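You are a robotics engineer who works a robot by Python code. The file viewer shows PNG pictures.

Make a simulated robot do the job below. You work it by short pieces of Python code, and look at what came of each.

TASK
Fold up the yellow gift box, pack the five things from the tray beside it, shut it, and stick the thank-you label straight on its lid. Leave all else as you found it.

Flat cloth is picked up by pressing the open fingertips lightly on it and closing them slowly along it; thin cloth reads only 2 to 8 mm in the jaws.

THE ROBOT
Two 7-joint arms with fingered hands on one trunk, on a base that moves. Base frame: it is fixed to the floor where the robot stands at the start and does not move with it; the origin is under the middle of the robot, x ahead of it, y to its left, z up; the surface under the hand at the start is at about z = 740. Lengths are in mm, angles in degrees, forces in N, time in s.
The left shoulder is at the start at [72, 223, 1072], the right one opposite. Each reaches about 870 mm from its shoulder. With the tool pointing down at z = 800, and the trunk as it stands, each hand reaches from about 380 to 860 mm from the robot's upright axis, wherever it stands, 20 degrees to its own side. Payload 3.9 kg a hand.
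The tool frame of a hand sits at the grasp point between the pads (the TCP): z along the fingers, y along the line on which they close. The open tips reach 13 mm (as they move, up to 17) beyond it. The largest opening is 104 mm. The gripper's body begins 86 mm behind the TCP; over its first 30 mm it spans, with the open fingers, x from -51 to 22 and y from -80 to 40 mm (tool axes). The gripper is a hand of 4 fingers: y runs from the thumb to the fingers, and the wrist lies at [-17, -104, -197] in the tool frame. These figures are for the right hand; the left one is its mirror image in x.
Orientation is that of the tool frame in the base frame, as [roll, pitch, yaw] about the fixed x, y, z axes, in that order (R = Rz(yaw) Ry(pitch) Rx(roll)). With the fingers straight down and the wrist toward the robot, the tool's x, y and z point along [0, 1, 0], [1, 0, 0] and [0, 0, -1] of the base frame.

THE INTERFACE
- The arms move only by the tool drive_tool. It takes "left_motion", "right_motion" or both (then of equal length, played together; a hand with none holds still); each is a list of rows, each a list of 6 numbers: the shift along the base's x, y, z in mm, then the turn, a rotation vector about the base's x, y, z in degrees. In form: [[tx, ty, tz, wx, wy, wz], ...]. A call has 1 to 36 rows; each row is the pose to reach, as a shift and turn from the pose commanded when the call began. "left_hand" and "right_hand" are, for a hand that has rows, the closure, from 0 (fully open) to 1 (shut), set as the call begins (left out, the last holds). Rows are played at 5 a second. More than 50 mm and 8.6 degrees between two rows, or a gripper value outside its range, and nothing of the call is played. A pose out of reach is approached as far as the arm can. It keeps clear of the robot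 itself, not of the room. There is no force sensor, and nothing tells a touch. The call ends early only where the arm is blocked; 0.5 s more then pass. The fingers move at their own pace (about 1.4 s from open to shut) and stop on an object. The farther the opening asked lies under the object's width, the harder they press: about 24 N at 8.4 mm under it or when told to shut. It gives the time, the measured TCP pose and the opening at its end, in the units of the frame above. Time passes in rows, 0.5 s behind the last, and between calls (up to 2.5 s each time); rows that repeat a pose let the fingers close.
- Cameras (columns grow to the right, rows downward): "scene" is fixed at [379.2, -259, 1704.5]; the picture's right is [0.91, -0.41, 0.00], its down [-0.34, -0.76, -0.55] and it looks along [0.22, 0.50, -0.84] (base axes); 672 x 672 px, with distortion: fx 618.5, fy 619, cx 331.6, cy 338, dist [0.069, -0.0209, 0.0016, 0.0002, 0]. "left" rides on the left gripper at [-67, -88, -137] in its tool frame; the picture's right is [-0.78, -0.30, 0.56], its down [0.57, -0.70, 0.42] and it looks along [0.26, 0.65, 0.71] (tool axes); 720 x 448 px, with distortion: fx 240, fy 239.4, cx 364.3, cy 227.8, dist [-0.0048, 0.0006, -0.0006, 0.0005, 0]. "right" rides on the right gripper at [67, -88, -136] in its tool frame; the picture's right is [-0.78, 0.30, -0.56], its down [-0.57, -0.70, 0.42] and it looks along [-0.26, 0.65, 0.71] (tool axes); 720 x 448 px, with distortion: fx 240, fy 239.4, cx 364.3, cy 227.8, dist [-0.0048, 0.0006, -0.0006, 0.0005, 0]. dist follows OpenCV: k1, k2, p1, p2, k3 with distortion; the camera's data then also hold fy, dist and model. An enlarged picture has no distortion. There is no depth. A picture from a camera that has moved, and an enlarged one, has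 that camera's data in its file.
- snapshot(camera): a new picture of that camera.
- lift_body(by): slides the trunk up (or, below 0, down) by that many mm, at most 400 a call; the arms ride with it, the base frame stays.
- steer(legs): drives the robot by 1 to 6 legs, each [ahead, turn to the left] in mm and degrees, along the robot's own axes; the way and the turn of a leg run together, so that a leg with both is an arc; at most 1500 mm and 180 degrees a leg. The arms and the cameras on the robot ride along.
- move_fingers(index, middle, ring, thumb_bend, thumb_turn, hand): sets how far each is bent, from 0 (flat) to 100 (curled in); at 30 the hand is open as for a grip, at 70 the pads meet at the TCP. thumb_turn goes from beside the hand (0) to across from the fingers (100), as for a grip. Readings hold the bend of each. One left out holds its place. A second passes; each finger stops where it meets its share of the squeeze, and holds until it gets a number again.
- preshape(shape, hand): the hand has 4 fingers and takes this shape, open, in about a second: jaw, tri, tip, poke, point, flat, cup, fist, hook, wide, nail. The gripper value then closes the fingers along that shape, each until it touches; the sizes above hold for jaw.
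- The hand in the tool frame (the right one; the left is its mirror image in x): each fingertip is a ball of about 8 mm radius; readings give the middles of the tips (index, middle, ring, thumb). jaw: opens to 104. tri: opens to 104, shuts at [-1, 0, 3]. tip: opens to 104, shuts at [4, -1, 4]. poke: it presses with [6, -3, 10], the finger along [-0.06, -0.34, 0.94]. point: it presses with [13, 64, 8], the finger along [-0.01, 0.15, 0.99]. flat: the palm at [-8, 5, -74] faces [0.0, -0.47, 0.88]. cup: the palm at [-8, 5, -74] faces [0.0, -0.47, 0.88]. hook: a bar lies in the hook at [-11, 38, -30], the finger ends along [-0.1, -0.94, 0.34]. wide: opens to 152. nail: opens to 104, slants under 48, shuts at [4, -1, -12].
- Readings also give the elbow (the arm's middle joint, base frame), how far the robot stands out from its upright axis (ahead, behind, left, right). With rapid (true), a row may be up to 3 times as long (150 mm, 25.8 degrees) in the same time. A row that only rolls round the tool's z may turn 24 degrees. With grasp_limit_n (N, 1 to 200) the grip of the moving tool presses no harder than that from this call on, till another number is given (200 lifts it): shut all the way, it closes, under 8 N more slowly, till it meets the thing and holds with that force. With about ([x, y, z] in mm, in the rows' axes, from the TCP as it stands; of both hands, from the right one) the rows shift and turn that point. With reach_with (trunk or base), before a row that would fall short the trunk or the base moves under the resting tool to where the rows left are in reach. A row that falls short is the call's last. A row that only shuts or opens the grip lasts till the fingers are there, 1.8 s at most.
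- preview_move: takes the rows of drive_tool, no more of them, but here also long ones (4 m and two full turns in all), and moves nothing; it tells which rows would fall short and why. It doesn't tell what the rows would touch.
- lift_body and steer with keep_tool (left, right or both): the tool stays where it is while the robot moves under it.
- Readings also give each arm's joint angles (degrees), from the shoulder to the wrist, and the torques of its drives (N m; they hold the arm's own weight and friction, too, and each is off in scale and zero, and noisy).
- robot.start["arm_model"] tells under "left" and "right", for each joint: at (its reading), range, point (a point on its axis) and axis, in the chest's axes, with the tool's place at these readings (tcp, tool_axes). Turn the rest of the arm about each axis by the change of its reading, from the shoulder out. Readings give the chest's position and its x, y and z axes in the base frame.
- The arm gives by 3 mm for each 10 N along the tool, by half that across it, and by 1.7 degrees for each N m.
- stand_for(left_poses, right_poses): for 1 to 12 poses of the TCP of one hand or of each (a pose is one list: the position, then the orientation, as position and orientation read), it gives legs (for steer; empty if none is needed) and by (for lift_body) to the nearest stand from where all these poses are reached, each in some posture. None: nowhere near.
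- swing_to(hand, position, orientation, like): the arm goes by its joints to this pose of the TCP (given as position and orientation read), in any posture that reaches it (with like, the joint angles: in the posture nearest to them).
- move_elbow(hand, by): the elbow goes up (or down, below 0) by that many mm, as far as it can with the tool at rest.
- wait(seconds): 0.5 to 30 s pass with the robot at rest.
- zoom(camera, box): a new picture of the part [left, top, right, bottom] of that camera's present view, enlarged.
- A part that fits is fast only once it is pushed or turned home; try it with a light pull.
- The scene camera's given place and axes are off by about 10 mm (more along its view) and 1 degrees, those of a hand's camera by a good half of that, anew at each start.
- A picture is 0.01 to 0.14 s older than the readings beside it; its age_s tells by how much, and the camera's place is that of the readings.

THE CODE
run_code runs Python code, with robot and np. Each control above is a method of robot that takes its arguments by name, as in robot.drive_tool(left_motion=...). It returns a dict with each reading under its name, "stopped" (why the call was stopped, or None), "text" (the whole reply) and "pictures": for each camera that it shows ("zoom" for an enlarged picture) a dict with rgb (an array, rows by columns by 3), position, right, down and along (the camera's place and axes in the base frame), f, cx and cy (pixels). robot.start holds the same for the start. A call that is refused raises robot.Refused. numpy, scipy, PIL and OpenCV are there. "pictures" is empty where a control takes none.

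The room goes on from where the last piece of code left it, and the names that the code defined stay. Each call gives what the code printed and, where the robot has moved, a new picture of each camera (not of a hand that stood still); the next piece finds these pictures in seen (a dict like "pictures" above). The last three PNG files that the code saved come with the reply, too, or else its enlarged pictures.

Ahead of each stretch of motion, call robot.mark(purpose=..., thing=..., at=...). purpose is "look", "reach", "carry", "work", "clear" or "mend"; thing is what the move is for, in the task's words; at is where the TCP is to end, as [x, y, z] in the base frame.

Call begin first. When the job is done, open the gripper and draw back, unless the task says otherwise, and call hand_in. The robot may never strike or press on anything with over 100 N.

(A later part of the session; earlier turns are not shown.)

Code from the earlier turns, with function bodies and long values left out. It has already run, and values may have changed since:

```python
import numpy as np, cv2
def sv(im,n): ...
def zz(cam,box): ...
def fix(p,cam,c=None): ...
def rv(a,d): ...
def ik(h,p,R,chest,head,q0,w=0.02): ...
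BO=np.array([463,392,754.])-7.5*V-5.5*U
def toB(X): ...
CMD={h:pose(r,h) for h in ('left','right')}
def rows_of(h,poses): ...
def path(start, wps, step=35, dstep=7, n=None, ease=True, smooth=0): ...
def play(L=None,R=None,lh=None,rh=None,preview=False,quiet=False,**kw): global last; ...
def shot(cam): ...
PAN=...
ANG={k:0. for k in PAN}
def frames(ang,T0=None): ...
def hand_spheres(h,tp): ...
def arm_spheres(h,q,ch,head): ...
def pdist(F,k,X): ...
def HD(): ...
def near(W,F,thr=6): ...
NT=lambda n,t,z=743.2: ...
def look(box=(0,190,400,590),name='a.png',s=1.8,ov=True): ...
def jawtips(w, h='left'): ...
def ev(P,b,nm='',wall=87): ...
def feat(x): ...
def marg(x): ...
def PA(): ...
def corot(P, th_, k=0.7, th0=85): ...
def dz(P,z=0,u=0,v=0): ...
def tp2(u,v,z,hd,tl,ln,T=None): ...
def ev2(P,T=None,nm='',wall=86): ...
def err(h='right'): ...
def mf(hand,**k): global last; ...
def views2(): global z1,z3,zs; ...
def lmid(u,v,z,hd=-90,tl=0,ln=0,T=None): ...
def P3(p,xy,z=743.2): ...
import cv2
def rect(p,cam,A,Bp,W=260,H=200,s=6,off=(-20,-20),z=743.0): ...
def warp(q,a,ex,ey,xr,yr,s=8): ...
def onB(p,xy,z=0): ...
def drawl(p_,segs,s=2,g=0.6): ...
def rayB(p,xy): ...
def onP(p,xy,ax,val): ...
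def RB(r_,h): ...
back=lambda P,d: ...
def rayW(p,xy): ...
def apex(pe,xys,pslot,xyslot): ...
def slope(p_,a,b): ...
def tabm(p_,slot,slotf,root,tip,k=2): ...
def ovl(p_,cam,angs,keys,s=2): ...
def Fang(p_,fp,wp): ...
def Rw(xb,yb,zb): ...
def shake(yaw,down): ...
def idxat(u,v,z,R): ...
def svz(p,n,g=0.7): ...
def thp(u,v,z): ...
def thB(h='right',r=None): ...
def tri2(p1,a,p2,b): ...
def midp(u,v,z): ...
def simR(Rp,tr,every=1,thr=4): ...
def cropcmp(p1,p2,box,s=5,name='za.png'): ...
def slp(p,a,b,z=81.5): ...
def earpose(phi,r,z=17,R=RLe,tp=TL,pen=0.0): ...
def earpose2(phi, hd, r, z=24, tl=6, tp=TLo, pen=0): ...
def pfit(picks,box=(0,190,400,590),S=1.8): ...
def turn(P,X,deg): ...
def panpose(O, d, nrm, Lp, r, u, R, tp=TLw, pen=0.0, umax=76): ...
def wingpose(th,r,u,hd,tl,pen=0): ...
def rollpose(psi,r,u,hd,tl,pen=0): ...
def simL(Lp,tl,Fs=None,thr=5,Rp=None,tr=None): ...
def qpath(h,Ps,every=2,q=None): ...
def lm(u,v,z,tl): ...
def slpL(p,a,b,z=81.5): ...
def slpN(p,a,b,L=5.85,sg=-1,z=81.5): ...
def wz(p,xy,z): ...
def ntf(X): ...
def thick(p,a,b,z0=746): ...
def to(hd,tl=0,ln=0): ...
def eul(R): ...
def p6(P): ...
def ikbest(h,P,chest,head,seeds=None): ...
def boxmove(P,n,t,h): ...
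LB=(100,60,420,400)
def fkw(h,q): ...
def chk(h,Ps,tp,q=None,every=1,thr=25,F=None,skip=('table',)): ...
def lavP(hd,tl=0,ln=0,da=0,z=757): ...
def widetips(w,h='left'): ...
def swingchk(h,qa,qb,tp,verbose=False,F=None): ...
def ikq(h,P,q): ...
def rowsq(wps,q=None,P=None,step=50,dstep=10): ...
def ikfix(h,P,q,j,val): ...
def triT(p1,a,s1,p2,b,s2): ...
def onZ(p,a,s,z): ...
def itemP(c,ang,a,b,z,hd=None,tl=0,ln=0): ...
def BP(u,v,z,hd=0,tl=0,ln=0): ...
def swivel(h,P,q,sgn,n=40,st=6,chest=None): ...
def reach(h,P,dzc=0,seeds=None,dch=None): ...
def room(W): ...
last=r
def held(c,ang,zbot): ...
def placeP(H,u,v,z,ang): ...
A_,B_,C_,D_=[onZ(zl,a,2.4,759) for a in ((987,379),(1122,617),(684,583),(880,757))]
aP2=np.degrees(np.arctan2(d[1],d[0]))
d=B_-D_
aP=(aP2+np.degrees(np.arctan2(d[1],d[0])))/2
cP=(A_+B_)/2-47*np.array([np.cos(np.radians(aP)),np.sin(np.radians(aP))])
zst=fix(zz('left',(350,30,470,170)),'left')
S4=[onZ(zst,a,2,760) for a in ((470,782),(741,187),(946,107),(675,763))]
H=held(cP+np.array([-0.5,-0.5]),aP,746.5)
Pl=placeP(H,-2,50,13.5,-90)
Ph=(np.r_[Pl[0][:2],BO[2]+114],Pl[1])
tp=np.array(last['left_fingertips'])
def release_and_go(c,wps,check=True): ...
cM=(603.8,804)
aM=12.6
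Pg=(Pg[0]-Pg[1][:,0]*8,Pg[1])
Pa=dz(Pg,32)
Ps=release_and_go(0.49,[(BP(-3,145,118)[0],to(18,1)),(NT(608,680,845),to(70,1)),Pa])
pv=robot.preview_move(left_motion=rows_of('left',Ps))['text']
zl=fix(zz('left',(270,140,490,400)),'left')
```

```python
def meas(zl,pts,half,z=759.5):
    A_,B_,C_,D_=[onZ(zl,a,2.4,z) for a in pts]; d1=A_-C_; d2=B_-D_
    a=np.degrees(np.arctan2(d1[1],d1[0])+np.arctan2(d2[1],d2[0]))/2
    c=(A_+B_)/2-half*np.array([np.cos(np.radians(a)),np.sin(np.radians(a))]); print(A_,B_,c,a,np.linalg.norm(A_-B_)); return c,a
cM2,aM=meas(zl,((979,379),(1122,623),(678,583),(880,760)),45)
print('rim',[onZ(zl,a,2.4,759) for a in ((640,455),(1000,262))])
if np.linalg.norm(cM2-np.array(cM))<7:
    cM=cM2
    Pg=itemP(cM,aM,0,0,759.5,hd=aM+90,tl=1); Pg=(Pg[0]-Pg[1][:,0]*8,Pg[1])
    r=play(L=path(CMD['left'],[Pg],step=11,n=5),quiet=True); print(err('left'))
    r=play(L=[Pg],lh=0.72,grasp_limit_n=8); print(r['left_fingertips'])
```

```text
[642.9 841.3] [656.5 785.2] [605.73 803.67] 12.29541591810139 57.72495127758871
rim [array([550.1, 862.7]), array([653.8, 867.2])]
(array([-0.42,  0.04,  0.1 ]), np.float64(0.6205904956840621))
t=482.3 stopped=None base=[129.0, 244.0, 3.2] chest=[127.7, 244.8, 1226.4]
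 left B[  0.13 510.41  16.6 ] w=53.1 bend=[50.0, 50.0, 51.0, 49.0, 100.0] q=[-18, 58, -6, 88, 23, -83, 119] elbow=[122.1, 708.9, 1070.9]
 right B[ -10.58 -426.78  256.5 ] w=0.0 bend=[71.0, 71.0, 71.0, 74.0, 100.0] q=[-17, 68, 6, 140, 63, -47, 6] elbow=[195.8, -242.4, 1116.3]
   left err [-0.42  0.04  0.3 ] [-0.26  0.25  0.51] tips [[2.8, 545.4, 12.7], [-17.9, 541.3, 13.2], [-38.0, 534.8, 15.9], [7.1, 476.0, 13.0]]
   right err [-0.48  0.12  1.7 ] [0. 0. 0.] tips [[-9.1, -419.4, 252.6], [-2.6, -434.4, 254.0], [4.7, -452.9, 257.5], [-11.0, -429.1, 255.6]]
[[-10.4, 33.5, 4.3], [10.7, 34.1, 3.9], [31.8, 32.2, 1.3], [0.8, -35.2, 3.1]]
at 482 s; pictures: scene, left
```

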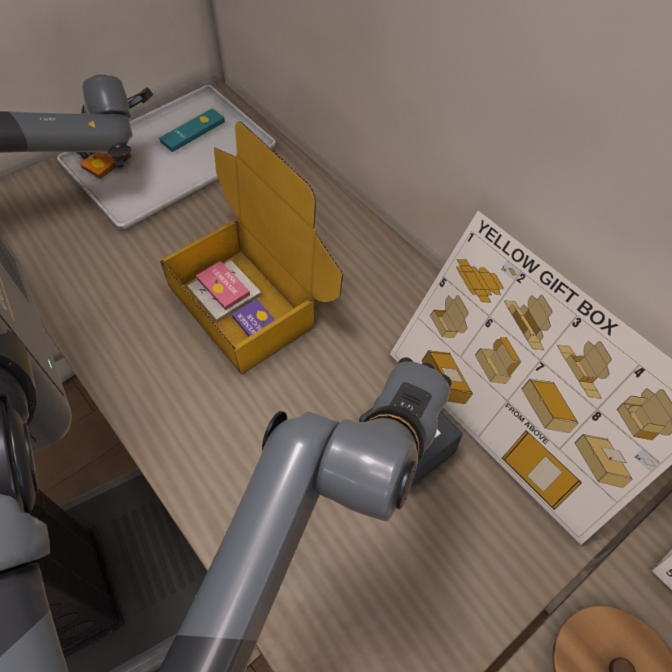

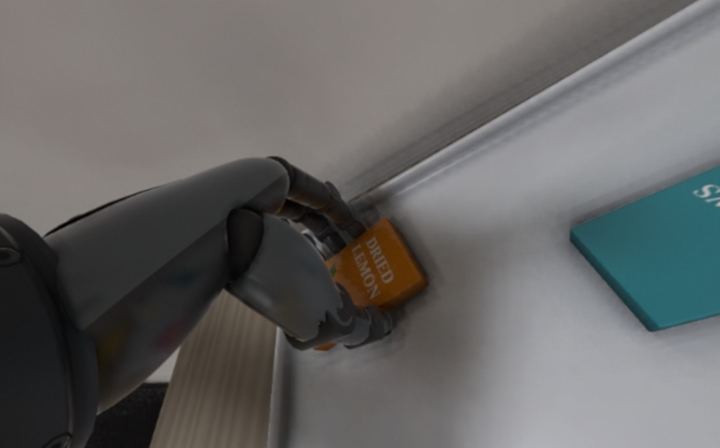

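```python
H=held(cM,aM,746.5); Pl=placeP(H,0,-52.5,14.5,-90); Ph=(np.r_[Pl[0][:2],BO[2]+112],Pl[1]); print(toB(Pl[0]))
tp=np.array(last['left_fingertips'])
Ps=[dz(Pg,6)]+path(dz(Pg,6),[dz(Pg,35),(NT(608,640,855),to(58,1)),(BP(-1,140,118)[0],to(20,1)),Ph],step=44,dstep=8.3,smooth=0.9)
Ps+=path(Ph,[Pl],step=26)
chk('left',Ps,tp,every=2,thr=15)
pv=robot.preview_move(left_motion=rows_of('left',Ps))['text']; print(pv[:200])
if 'every row is in reach' in pv:
    robot.mark(purpose='carry',thing='dried lemon pack into the gift box',at=[round(float(x),1) for x in Pl[0]])
    r=play(L=Ps)
z=look(box=LB,ov=False)
```

```text
[  0.13 -60.1   27.8 ]
0 [-19, 58, -5, 89, 23, -83, 119] e0 wallL 52(midP) wallB 245(cam) low 13(thT) []
2 [-24, 61, -1, 98, 23, -85, 117] e0 wallL 69(midP) wallB 252(cam) low 46(thT) []
4 [-34, 63, 1, 113, 19, -82, 113] e0 wallL 125(midP) wallB 282(cam) low 70(thT) []
6 [-40, 66, 2, 125, 15, -78, 107] e0 wallL 184(ringP) wallB 315(cam) low 93(thT) []
8 [-41, 69, -3, 133, 9, -75, 103] e0 wallL 180(elbow) wallB 312(idxP) low 104(thT) []
10 [-33, 71, -16, 139, 3, -74, 99] e0 wallL 179(elbow) wallB 305(idxP) low 107(thT) []
12 [-19, 67, -32, 141, -2, -77, 91] e0 wallL 192(elbow) wallB 300(midP) low 108(thT) []
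14 [-4, 56, -47, 138, -7, -85, 84] e0 wallL 233(elbow) wallB 296(midP) low 106(idxT) []
16 [7, 45, -56, 133, -8, -89, 80] e0 wallL 283(elbow) wallB 293(midP) low 103(idxT) []
18 [8, 43, -58, 130, -9, -88, 79] e0 wallL 295(elbow) wallB 293(midP) low 93(idxT) []
20 [7, 42, -61, 123, -12, -82, 82] e0 wallL 296(elbow) wallB 293(midP) low 48(idxT) []
22 [6, 41, -62, 118, -14, -78, 84] e0 wallL 299(elbow) wallB 293(midP) low 18(idxT) []
every row is in reach
left fingertips at the last pose, as now bent (base frame): [[571.0, 379.0, 768.0], [566.0, 399.0, 768.0], [559.0, 419.0, 771.0], [501.0, 370.0, 768.0]]
t=487.3 stopped=None base=[129.0, 244.0, 3.2] chest=[127.5, 244.6, 1226.8]
 left B[  0.59 -59.46  29.  ] w=51.7 bend=[50.0, 51.0, 52.0, 49.0, 100.0] q=[8, 42, -64, 119, -13, -78, 86] elbow=[229.9, 649.0, 998.1]
 right B[ -10.71 -426.85  256.7 ] w=0.0 bend=[71.0, 71.0, 71.0, 74.0, 100.0] q=[-17, 68, 6, 140, 63, -47, 6] elbow=[193.1, -243.9, 1118.9]
   left err [0.46 0.64 1.2 ] [0.2 0.1 0.1] tips [[33.8, -69.9, 24.7], [33.8, -48.1, 25.3], [32.7, -27.0, 30.6], [-34.6, -59.0, 25.5]]
   right err [-0.61  0.05  1.9 ] [-0.09 -0.04  0.  ] tips [[-9.2, -419.5, 252.8], [-2.8, -434.5, 254.2], [4.6, -453.0, 257.8], [-11.2, -429.2, 255.8]]
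at 487 s; pictures: scene, left, a.png
```

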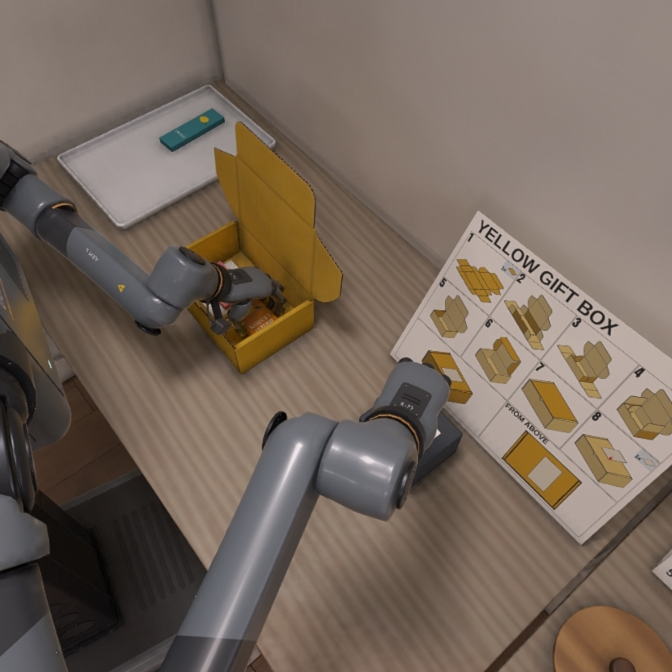

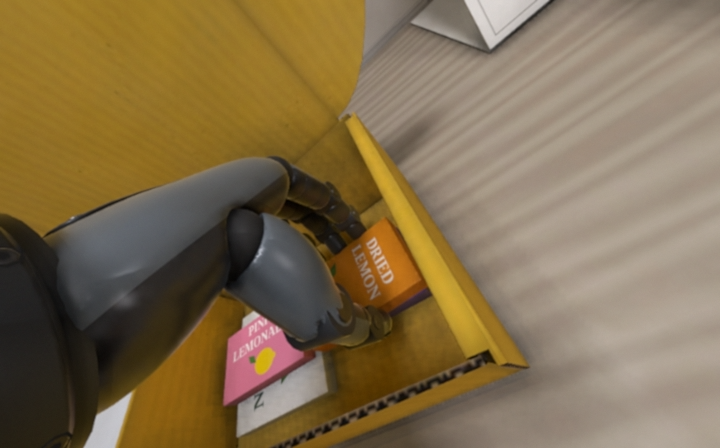

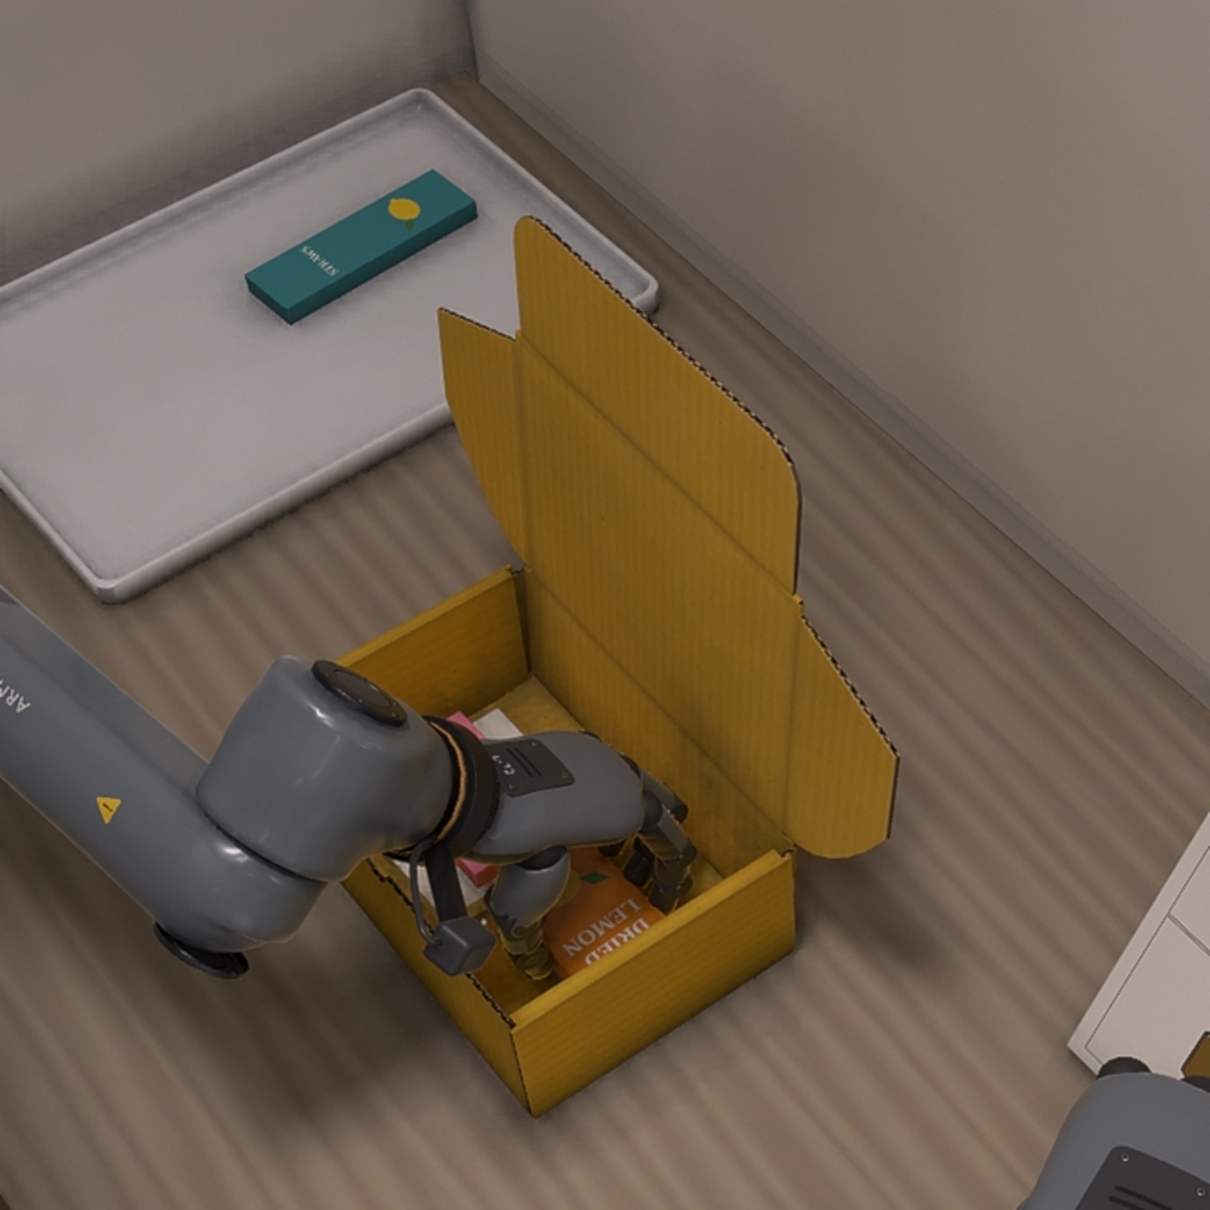

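```python
cS=np.mean(S4,0); aS=5.4
Pg=itemP(cS,aS,0,0,760,hd=aS+90,tl=1); Pg=(Pg[0]-Pg[1][:,0]*4,Pg[1]); Pa=dz(Pg,32)
robot.mark(purpose='clear',thing='dried lemon pack',at=[round(float(x),1) for x in BP(0,-60,116)[0]])
Ps=release_and_go(0.53,[(BP(-3,140,118)[0],to(15,1)),(NT(640,620,852),to(48,1)),Pa])
chk('left',Ps+[Pg],jawtips(72),every=50,thr=60)
pv=robot.preview_move(left_motion=rows_of('left',Ps+[Pg]))['text']; print(pv[:200])
if 'every row is in reach' in pv:
    robot.mark(purpose='reach',thing='straws in the tray',at=[round(float(x),1) for x in Pg[0]])
    r=play(L=Ps)
zl=fix(zz('left',(270,140,490,400)),'left'); sv(cv2.resize(zl['rgb'],None,fx=2.4,fy=2.4,interpolation=cv2.INTER_CUBIC),'a.png')
```

```text
open 71.7
0 [8, 43, -64, 119, -13, -79, 86] e0 wallL 295(elbow) wallB 290(midP) low 24(idxT) []
3 [9, 47, -58, 133, -7, -88, 81] e0 wallL 279(elbow) wallB 290(midP) low 101(idxT) []
6 [-9, 65, -42, 141, -4, -79, 87] e0 wallL 204(elbow) wallB 295(midP) low 108(thT) []
9 [-32, 75, -18, 139, 3, -69, 96] e0 wallL 174(elbow) wallB 293(idxM) low 106(thT) []
12 [-37, 72, -4, 128, 13, -70, 100] e0 wallL 176(elbow) wallB 278(idxM) low 99(thT) []
15 [-11, 65, -14, 102, 21, -80, 104] e0 wallL 158(ringP) wallB 197(cam) low 72(thT) []
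18 [20, 53, -24, 59, 23, -81, 106] e0 wallL 92(midP) wallB 75(cam) low 43(thT) []
19 [26, 51, -26, 49, 23, -79, 106] e0 wallL 83(midP) wallB 58(cam) low 39(thT) []
0 [8, 43, -64, 119, -13, -79, 86] e0 wallL 295(elbow) wallB 293(midP) low 21(midT) [('base/midT', 18.9), ('base/idxT', 19.5), ('base/thT', 19.9), ('K/midM', 22.3)]
20 [29, 47, -30, 40, 22, -73, 106] e0 wallL 86(midP) wallB 58(cam) low 4(midT) []
every row is in reach
left fingertips at the last pose, as now bent (base frame): [[591.0, 991.0, 757.0], [570.0, 983.0, 757.0], [550.0, 976.0, 761.0], [611.0, 904.0, 757.0]]
t=493.1 stopped=None base=[129.0, 244.0, 3.2] chest=[127.6, 244.8, 1227.8]
 left B[197.34 473.97  47.9 ] w=72.0 bend=[43.0, 43.0, 42.0, 42.0, 99.0] q=[27, 52, -29, 49, 26, -78, 106] elbow=[313.7, 687.3, 1075.4]
 right B[ -10.78 -426.73  256.6 ] w=0.0 bend=[71.0, 71.0, 71.0, 74.0, 100.0] q=[-17, 67, 5, 140, 62, -47, 6] elbow=[193.1, -243.9, 1118.9]
   left err [-0.49 -0.4  -0.9 ] [-0.43  0.26  0.4 ] tips [[203.2, 517.8, 43.9], [182.2, 515.1, 44.6], [160.9, 512.7, 47.5], [202.3, 429.3, 44.3]]
   right err [-0.68  0.17  1.8 ] [-0.09 -0.04  0.  ] tips [[-9.3, -419.4, 252.7], [-2.8, -434.3, 254.1], [4.5, -452.9, 257.7], [-11.2, -429.1, 255.7]]
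at 493 s; pictures: scene, left, a.png
```

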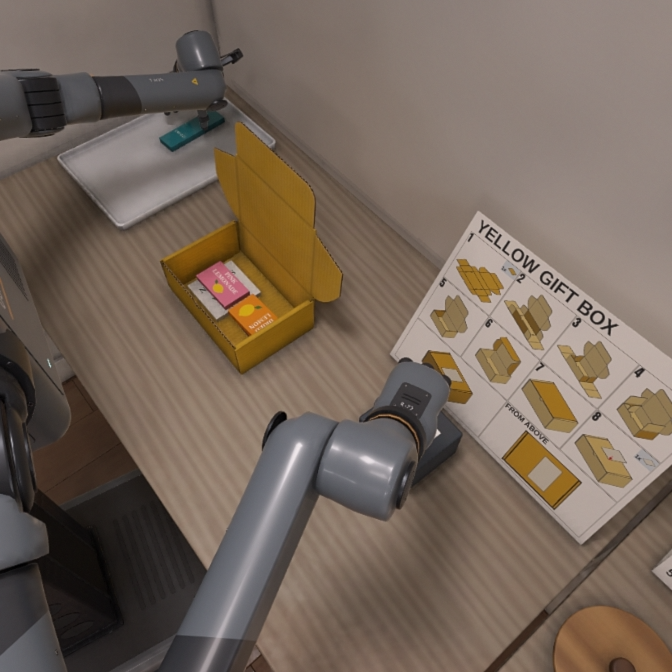

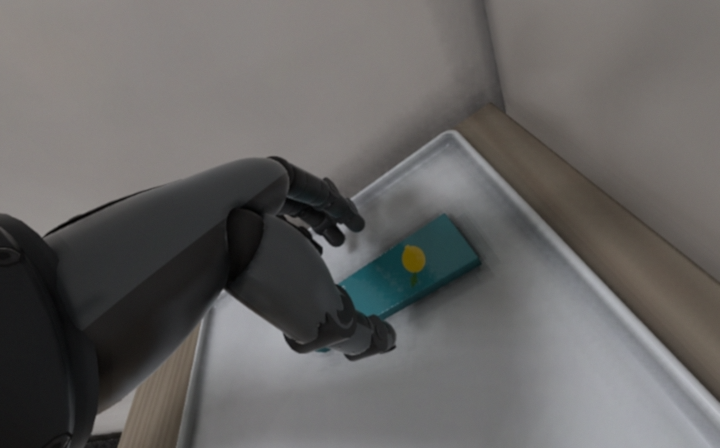

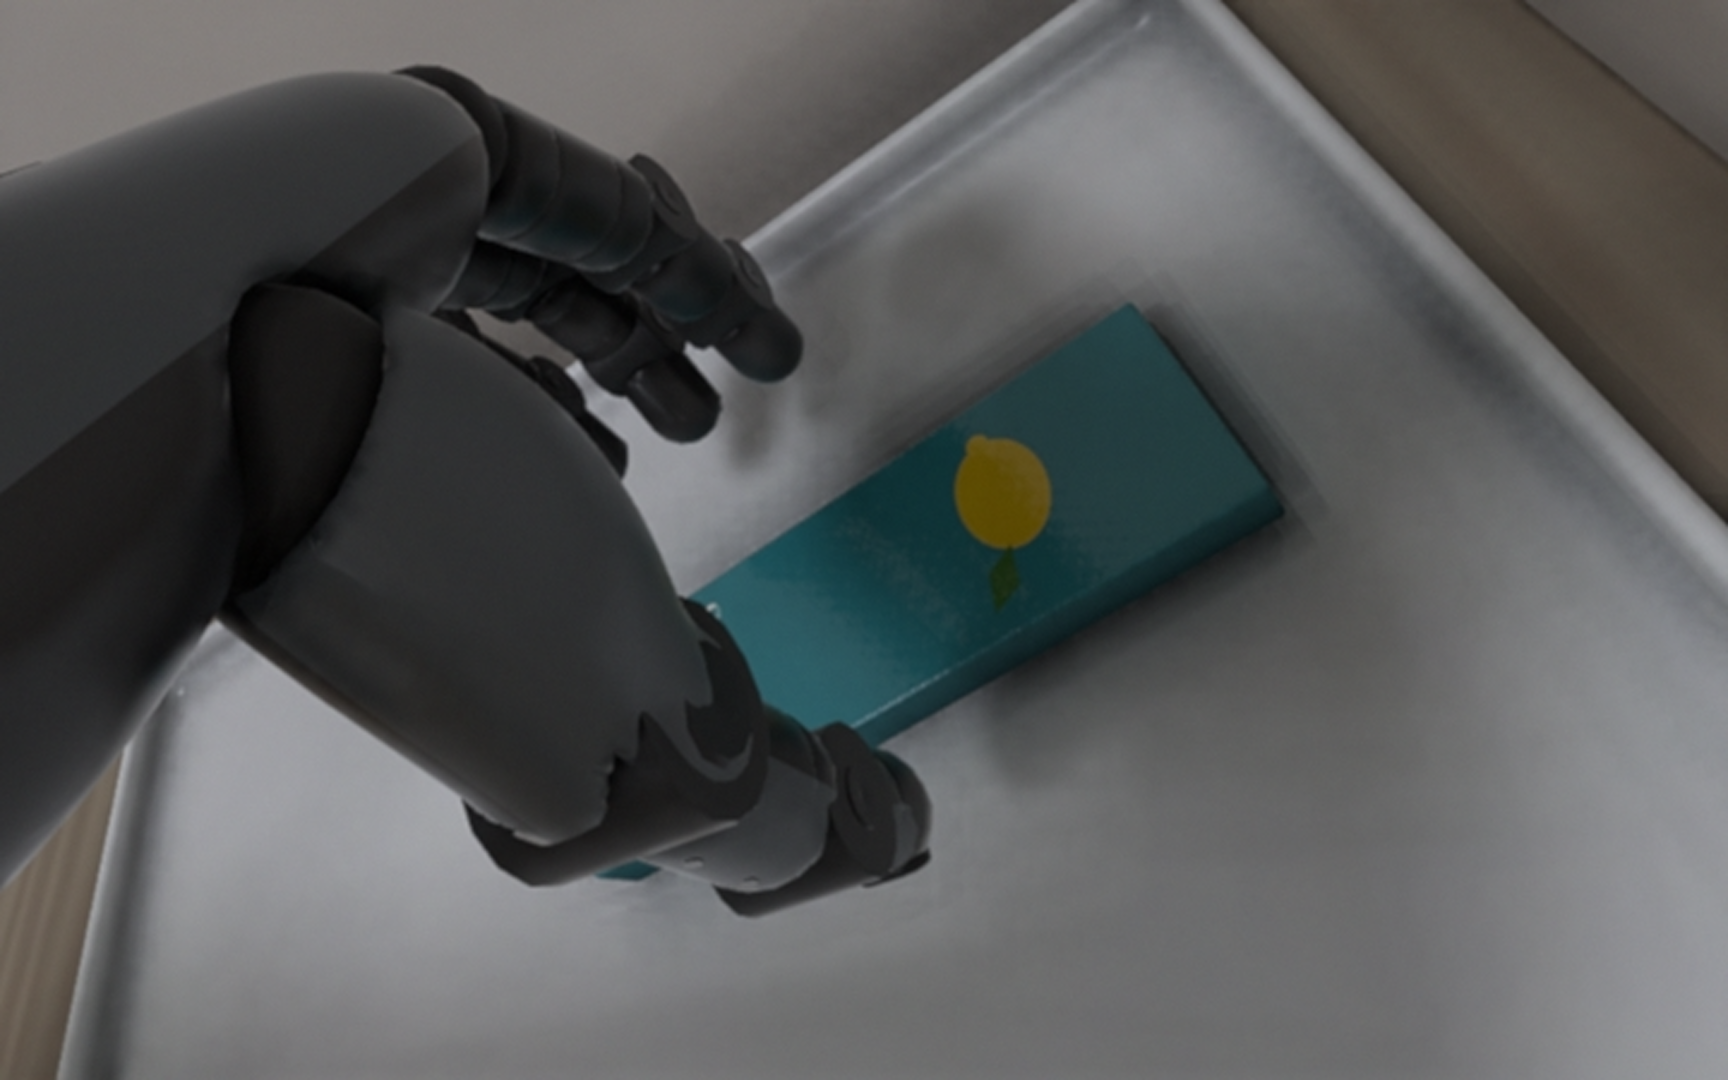

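```python
cS2,aS=meas(zl,((1128,303),(1267,485),(692,597),(856,724)),75,z=760)
if np.linalg.norm(cS2-np.array(cS))<7:
    cS=cS2
    Pg=itemP(cS,aS,0,0,760,hd=aS+90,tl=1); Pg=(Pg[0]-Pg[1][:,0]*4,Pg[1])
    r=play(L=path(CMD['left'],[Pg],step=11,n=5),quiet=True); print(err('left'))
    r=play(L=[Pg],lh=0.80,grasp_limit_n=8); print(r['left_fingertips'])
```

```text
[879.6 797. ] [884.2 753.3] [807.22 768.26] 5.269465601819088 43.941438301448486
(array([ 0.42, -1.12,  1.1 ]), np.float64(0.6212567133759282))
t=495.9 stopped=None base=[129.0, 244.0, 3.2] chest=[127.9, 244.8, 1227.8]
 left B[198.4  472.46  17.8 ] w=38.7 bend=[56.0, 56.0, 56.0, 55.0, 100.0] q=[30, 48, -32, 40, 25, -73, 107] elbow=[333.1, 669.9, 1068.9]
 right B[ -10.46 -426.71  256.5 ] w=0.0 bend=[71.0, 71.0, 71.0, 74.0, 100.0] q=[-17, 67, 5, 140, 62, -47, 6] elbow=[193.1, -243.9, 1118.9]
   left err [ 0.2  -1.17  1.  ] [-0.32  0.17  0.43] tips [[204.9, 499.9, 14.1], [185.2, 497.6, 14.0], [164.0, 495.5, 18.4], [201.1, 442.4, 14.0]]
   right err [-0.36  0.2   1.7 ] [-0.09 -0.04  0.  ] tips [[-9.0, -419.3, 252.6], [-2.5, -434.3, 254.0], [4.8, -452.8, 257.6], [-10.9, -429.1, 255.6]]
[[-9.2, 26.6, 4.0], [10.6, 26.3, 4.2], [32.0, 26.3, -0.2], [0.3, -30.2, 3.4]]
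at 496 s; pictures: scene, left
```

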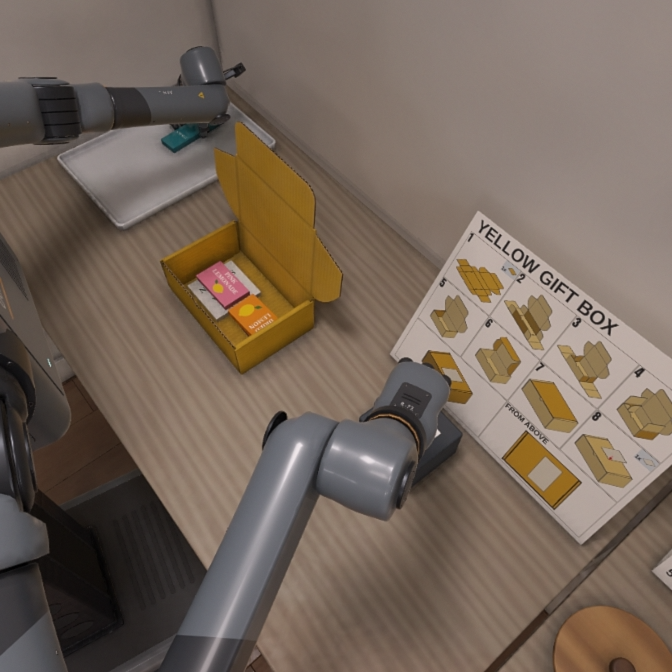

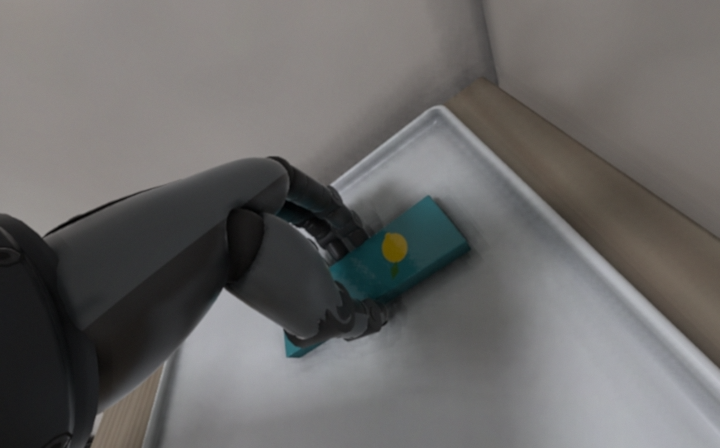

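```python
H=held(cS+np.array([0,-2]),aS,746.5); Pl=placeP(H,0,-3,27,-90); Ph=(np.r_[Pl[0][:2],BO[2]+114],Pl[1]); print(toB(Pl[0]))
tp=np.array(last['left_fingertips'])
Ps=[dz(Pg,6)]+path(dz(Pg,6),[dz(Pg,35,u=-5),(NT(630,620,858),to(42,1)),(BP(-1,170,120)[0],to(8,1)),Ph],step=44,dstep=8.3,smooth=0.9)
Ps+=path(Ph,[Pl],step=24)
chk('left',Ps,tp,every=3,thr=15)
F=frames(ANG); cs=np.array([[x,y,z_] for x in np.linspace(-75,75,7) for y in (-22,22) for z_ in (0,13)])
m=[min(pdist(F,k,P[0]+(P[1]@H[0])+cs@(P[1]@H[1]).T)[0].min() for k in ('dL','lid','iL','pL','sL','F')) for P in Ps]; print(np.round(m))
pv=robot.preview_move(left_motion=rows_of('left',Ps))['text']; print(pv[:100])
if 'every row is in reach' in pv and min(m)>12:
    robot.mark(purpose='carry',thing='straws into the gift box',at=[round(float(x),1) for x in Pl[0]])
    r=play(L=Ps)
z=look(box=LB,ov=True)
```

```text
[ 0.81 -7.28 41.5 ]
0 [29, 49, -32, 42, 25, -74, 107] e0 wallL 91(midP) wallB 58(cam) low 13(thT) []
3 [6, 61, -22, 81, 25, -81, 107] e0 wallL 124(ringP) wallB 126(cam) low 57(thT) []
6 [-24, 71, -9, 114, 20, -73, 103] e0 wallL 180(elbow) wallB 244(idxP) low 86(thT) []
9 [-45, 73, 0, 132, 10, -61, 95] e0 wallL 173(elbow) wallB 293(idxP) low 107(thT) []
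12 [-37, 78, -14, 139, 3, -56, 87] e0 wallL 169(elbow) wallB 300(midP) low 110(thT) []
15 [-8, 60, -42, 139, -4, -77, 78] e0 wallL 218(elbow) wallB 298(midP) low 106(thT) []
18 [0, 51, -51, 135, -7, -82, 77] e0 wallL 254(elbow) wallB 297(midP) low 96(thT) []
21 [-1, 49, -54, 126, -12, -74, 80] e0 wallL 260(elbow) wallB 297(midP) low 41(thT) []
22 [-2, 48, -54, 124, -13, -73, 81] e0 wallL 261(elbow) wallB 297(midP) low 32(thT) []
[293. 285. 272. 254. 224. 184. 144. 112.  89.  70.  42.  25.  20.  19.  18.  16.  28.  43.  41.  40.  39.  39.  38.]
every row is in reach
left fingertips at the last pose, as now bent (base frame): [[551.0, 429.0, 78
t=501.0 stopped=None base=[129.0, 244.0, 3.2] chest=[127.3, 244.5, 1227.7]
 left B[ 1.56 -7.07 43.5 ] w=38.5 bend=[56.0, 56.0, 56.0, 55.0, 100.0] q=[2, 51, -57, 125, -11, -74, 84] elbow=[195.6, 683.7, 1029.2]
 right B[ -10.9 -426.8  256.7] w=0.0 bend=[71.0, 71.0, 71.0, 74.0, 100.0] q=[-17, 67, 5, 140, 62, -47, 6] elbow=[193.1, -243.9, 1118.9]
   left err [0.75 0.2  2.  ] [-0.1   0.3   0.17] tips [[28.3, -16.0, 39.7], [27.8, 3.8, 39.5], [27.5, 25.2, 43.9], [-28.6, -7.1, 39.9]]
   right err [-0.8  0.1  1.9] [-0.09 -0.04  0.  ] tips [[-9.4, -419.4, 252.8], [-3.0, -434.4, 254.2], [4.4, -452.9, 257.8], [-11.3, -429.2, 255.8]]
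at 501 s; pictures: scene, left, a.png
```

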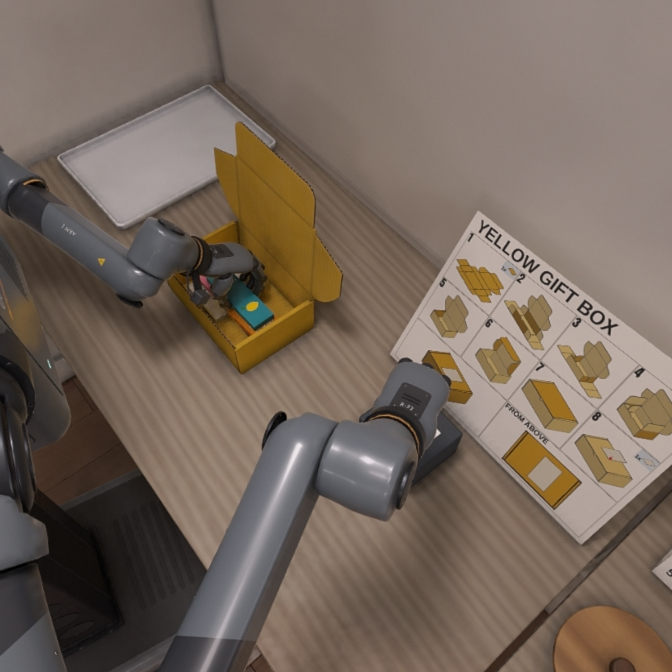

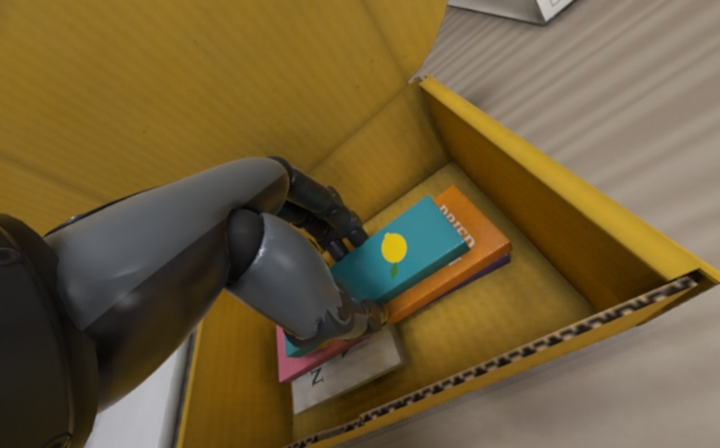

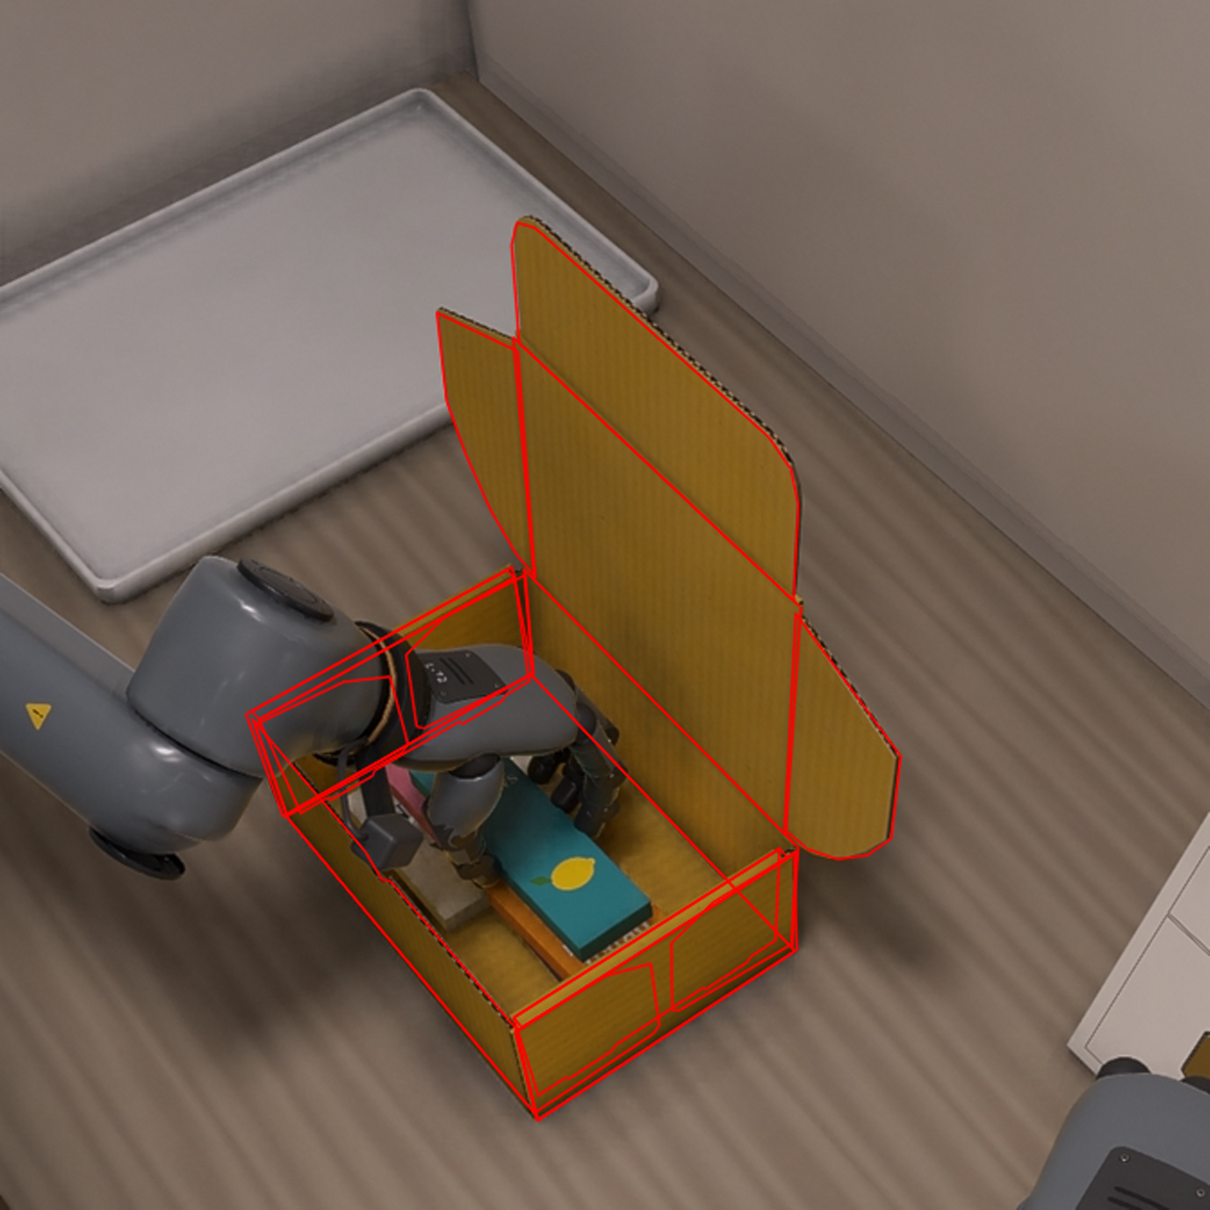

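```python
for k in ('K','lid','tuck','dL','dR','F'): print(k,PAN[k])
zc=zz('scene',(400,250,640,500)); sv(cv2.resize(zc['rgb'],None,fx=1.8,fy=1.8,interpolation=cv2.INTER_CUBIC),'a.png')
zr=zz('right',(250,110,520,420)); sv(cv2.resize(zr['rgb'],None,fx=2,fy=2,interpolation=cv2.INTER_CUBIC),'b.png')
```

```text
K ('base', (79, 0), (1, 0), [(79, -117.7), (160, -117.7), (160, 117.7), (79, 117.7)])
lid ('K', (160, 0), (1, 0), [(160, -108), (314, -110), (314, 110), (160, 108)])
tuck ('lid', (314, 0), (1, 0), [(314, -105), (368, -105), (383, -99), (389, -84), (389, 84), (383, 99), (368, 105), (314, 105)])
dL ('lid', (0, 107), (0, 1), [(163, 107), (166, 125), (180, 147), (203, 167), (228.3, 181.2), (283.3, 181.2), (308, 107)])
dR ('lid', (0, -107), (0, -1), [(163, -107), (166, -125), (180, -147), (203, -167), (228.3, -181.2), (283.3, -181.2), (308, -107)])
F ('base', (-79, 0), (-1, 0), [(-79, -117.7), (-160, -117.7), (-160, -11), (-149, 0), (-160, 11), (-160, 117.7), (-79, 117.7)])
at 501 s; pictures: a.png, b.png
```

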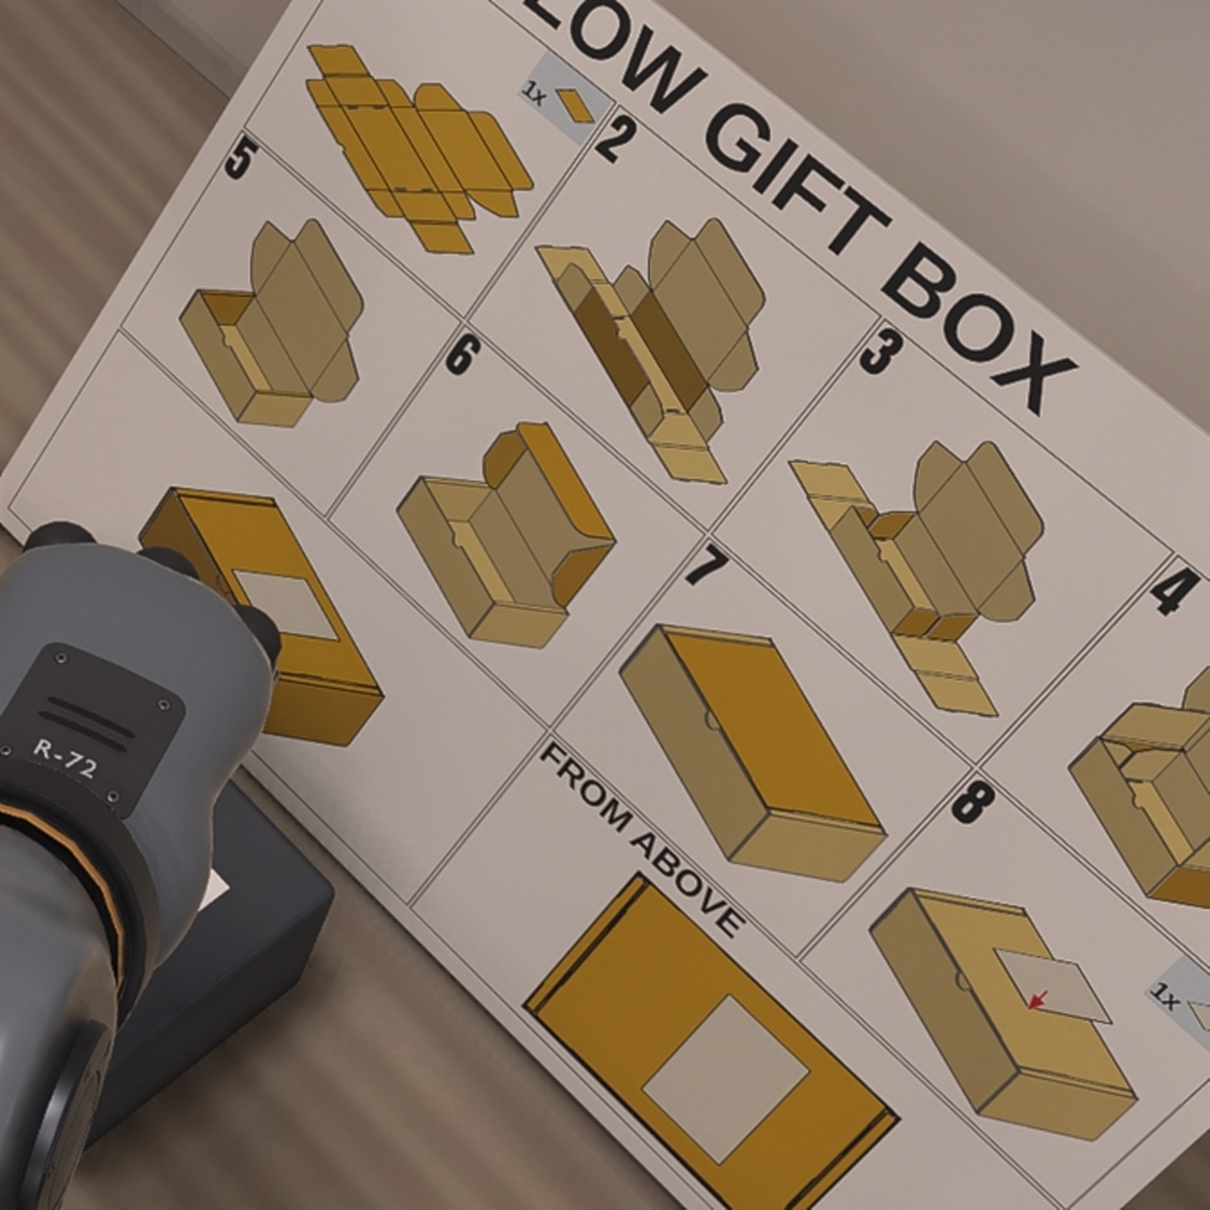

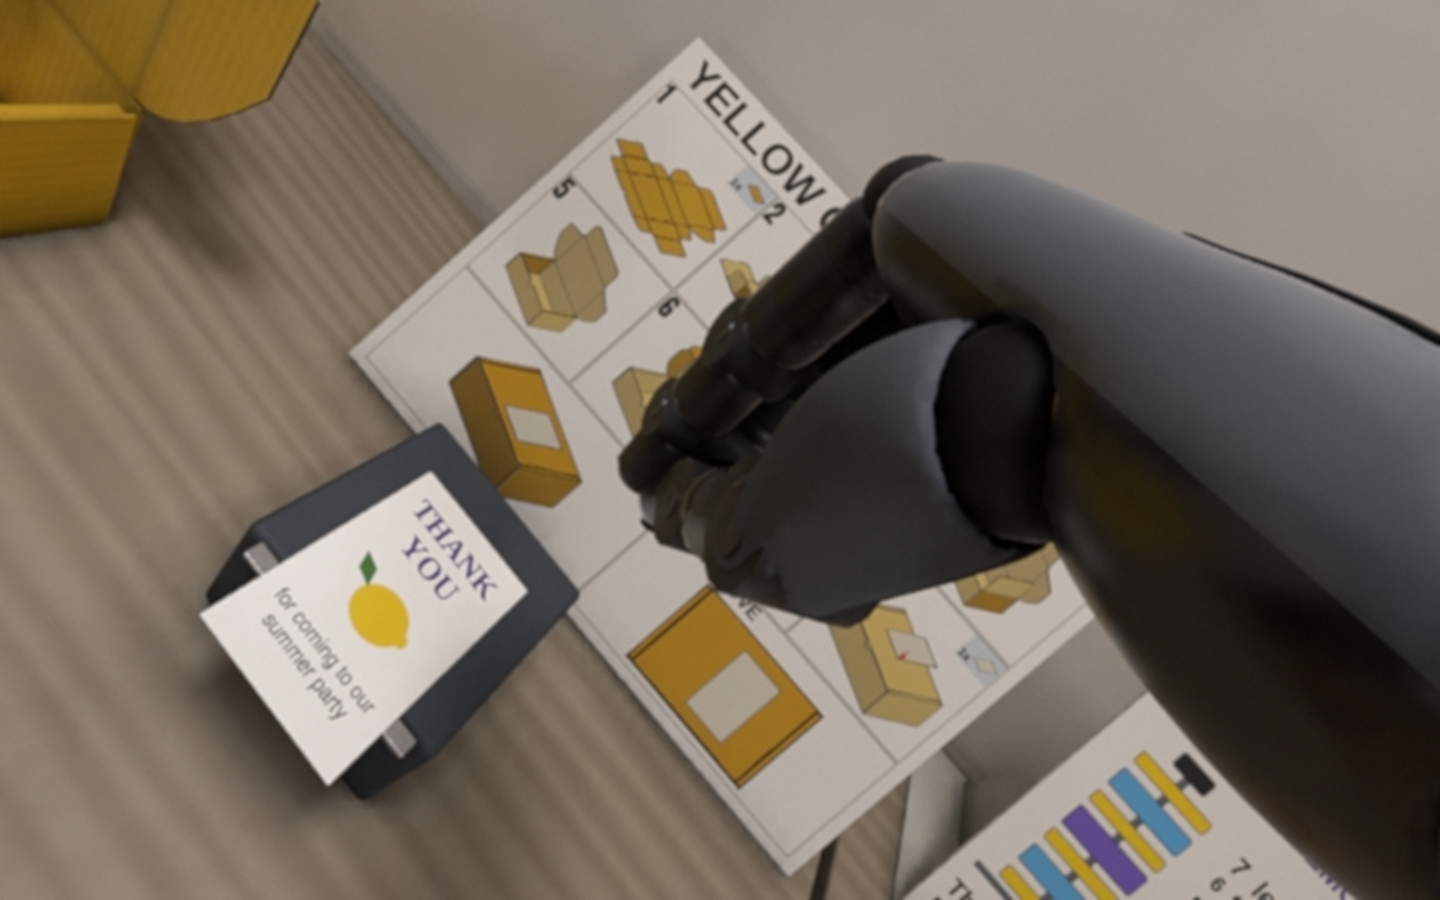

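```python
def pinchP(F,k,X,Y,ew,al=0,tau=0,back=0):
    R,t=F[k]; p=R@np.array([X,Y,-1.])+t; er=R[:,0]; y0=-R[:,2]; e_w=R@np.array(ew,float)
    a=-(np.cos(np.radians(al))*er+np.sin(np.radians(al))*e_w); c,s=np.cos(np.radians(tau)),np.sin(np.radians(tau))
    z=a*c-y0*s; y=y0*c+a*s; x=np.cross(y,z)
    return (p-3.5*z-back*a,np.c_[x,y,z])
def angs(**k): A=dict(ANG); A.update(k); return A
def flapP(h,th,phi,r=100,w=45,al=25,tau=20,back=0,A=None):
    A=A or angs(dL=th,dR=th,lid=phi); F=frames(A); s=1 if h=='left' else -1
    return pinchP(F,'dL' if s>0 else 'dR',160+r,s*(107+w),(0,s,0),al,tau,back)
def tuckP(th,v,w=55,tau=0,back=0,phi=0):
    return pinchP(frames(angs(tuck=th,lid=phi)),'tuck',314+w,v,(0,1,0),0,tau,back)
def stand(n,t,hd,z): 
    return NT(n,t,z)+rv([0,0,1],14.3+hd)@np.array([-2,0,0.]),14.3+hd
def evalP(h,Ps,As,tp,q,st,every=1,thr=8,skip=()):
    out=[]; q=np.array(q,float)
    for i,(P,A) in enumerate(zip(Ps,As)):
        q,e=ik(h,P[0],P[1],st[0],st[1],q)
        if e>0.5: q,e=ik(h,P[0],P[1],st[0],st[1],q)
        X,r_,N=hand_spheres(h,tp); X=P[0]+X@P[1].T; X2,r2,N2=arm_spheres(h,q,st[0],st[1]); W=(np.vstack([X,X2]),np.r_[r_,r2],N+N2); out.append((q.copy(),W))
        if every and (i%every==0 or i==len(Ps)-1):
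            nr=near(W,frames(A),thr); nr={k:v for k,v in nr.items() if not any(k.startswith(s) for s in skip)}
            print(h[0],i,np.round(q).astype(int).tolist(),f'e{e:.0f}',sorted(nr.items(),key=lambda x:x[1])[:4])
    return out
def gapW(W1,W2):
    D=np.linalg.norm(W1[0][:,None]-W2[0][None],axis=2)-W1[1][:,None]-W2[1][None]; i,j=np.unravel_index(np.argmin(D),D.shape); return round(D[i,j]),W1[2][i],W2[2][j]
ST=stand(55,218,0,1227)
seq=[(th,0) for th in (0,15,30,45,60,75,93)]+[(93,ph) for ph in (10,20,30,40,50)]
As=[angs(dL=th,dR=th,lid=ph,tuck=60) for th,ph in seq]
o={}
for h in ('left','right'):
    Ps=[flapP(h,th,ph) for th,ph in seq]
    q0,_=ikbest(h,Ps[0],*ST,seeds=[[20,40,-10,70,20,-80,10]])
    o[h]=evalP(h,Ps,As,jawtips(5,h),q0,ST,skip=('dL/idxT','dL/midT','dL/ringT','dL/thT','dR/idxT','dR/midT','dR/ringT','dR/thT'))
print([gapW(a[1],b[1]) for a,b in zip(o['left'],o['right'])])
```

```text
l 0 [42, 22, -1, 69, 46, -93, 15] e0 [('dL/thM', 0.7)]
l 1 [34, 19, 1, 82, 37, -93, 31] e0 [('dL/thM', 0.7)]
l 2 [28, 16, 0, 92, 26, -94, 46] e0 [('dL/thM', 0.7)]
l 3 [24, 12, -2, 98, 14, -95, 61] e0 [('dL/thM', 0.7)]
l 4 [22, 7, -5, 101, 3, -97, 75] e0 [('dL/thM', 0.7)]
l 5 [21, 3, -9, 101, -9, -100, 90] e0 [('dL/thM', 0.7)]
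l 6 [23, -2, -12, 96, -20, -105, 107] e0 [('dL/thM', 0.7)]
l 7 [12, -1, -17, 105, -24, -95, 111] e0 [('dL/thM', 0.7)]
l 8 [2, 1, -21, 111, -30, -82, 118] e0 [('dL/thM', 0.7)]
l 9 [-7, 5, -25, 112, -37, -68, 128] e0 [('dL/thM', 0.7)]
l 10 [-14, 7, -27, 108, -49, -53, 143] e0 [('dL/thM', 0.7)]
l 11 [-16, 12, -28, 101, -68, -44, 169] e0 [('pL/ringT', -3.2), ('sL/ringT', -2.0), ('iL/ringT', -1.9), ('dL/thM', 0.7)]
r 0 [44, 10, -10, 72, 37, -90, 28] e0 [('dR/thM', 0.7)]
r 1 [36, 7, -10, 83, 26, -91, 44] e0 [('dR/thM', 0.7)]
r 2 [31, 3, -12, 90, 15, -92, 59] e0 [('dR/thM', 0.7)]
r 3 [28, 0, -15, 94, 3, -94, 74] e0 [('dR/thM', 0.7)]
r 4 [27, -4, -19, 94, -8, -97, 89] e0 [('dR/thM', 0.7)]
r 5 [27, -8, -21, 90, -18, -101, 104] e0 [('dR/thM', 0.7)]
r 6 [31, -14, -22, 82, -26, -106, 122] e0 [('dR/thM', 0.7)]
r 7 [20, -11, -30, 91, -31, -99, 127] e0 [('dR/thM', 0.7)]
r 8 [11, -6, -37, 96, -37, -90, 135] e0 [('dR/thM', 0.7)]
r 9 [5, -1, -43, 98, -45, -81, 146] e0 [('dR/thM', 0.7)]
r 10 [2, 5, -48, 95, -54, -74, 160] e0 [('dR/thM', 0.7)]
r 11 [-16, -13, -32, 87, -90, -46, 170] e4 [('pR/ringT', -3.3), ('sR/ringT', -2.0), ('iR/ringT', -2.0), ('dR/thM', 0.7)]
[(271, 'idxT', 'idxT'), (263, 'cam', 'cam'), (236, 'cam', 'cam'), (187, 'j6', 'j6'), (115, 'j6', 'j6'), (39, 'j6', 'j6'), (-49, 'j6', 'j6'), (-45, 'j6', 'j6'), (-38, 'j6', 'j6'), (-25, 'j6', 'j6'), (0, 'j6', 'j6'), (37, 'j6', 'j6')]
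at 501 s; pictures: none, as the robot has not moved
```

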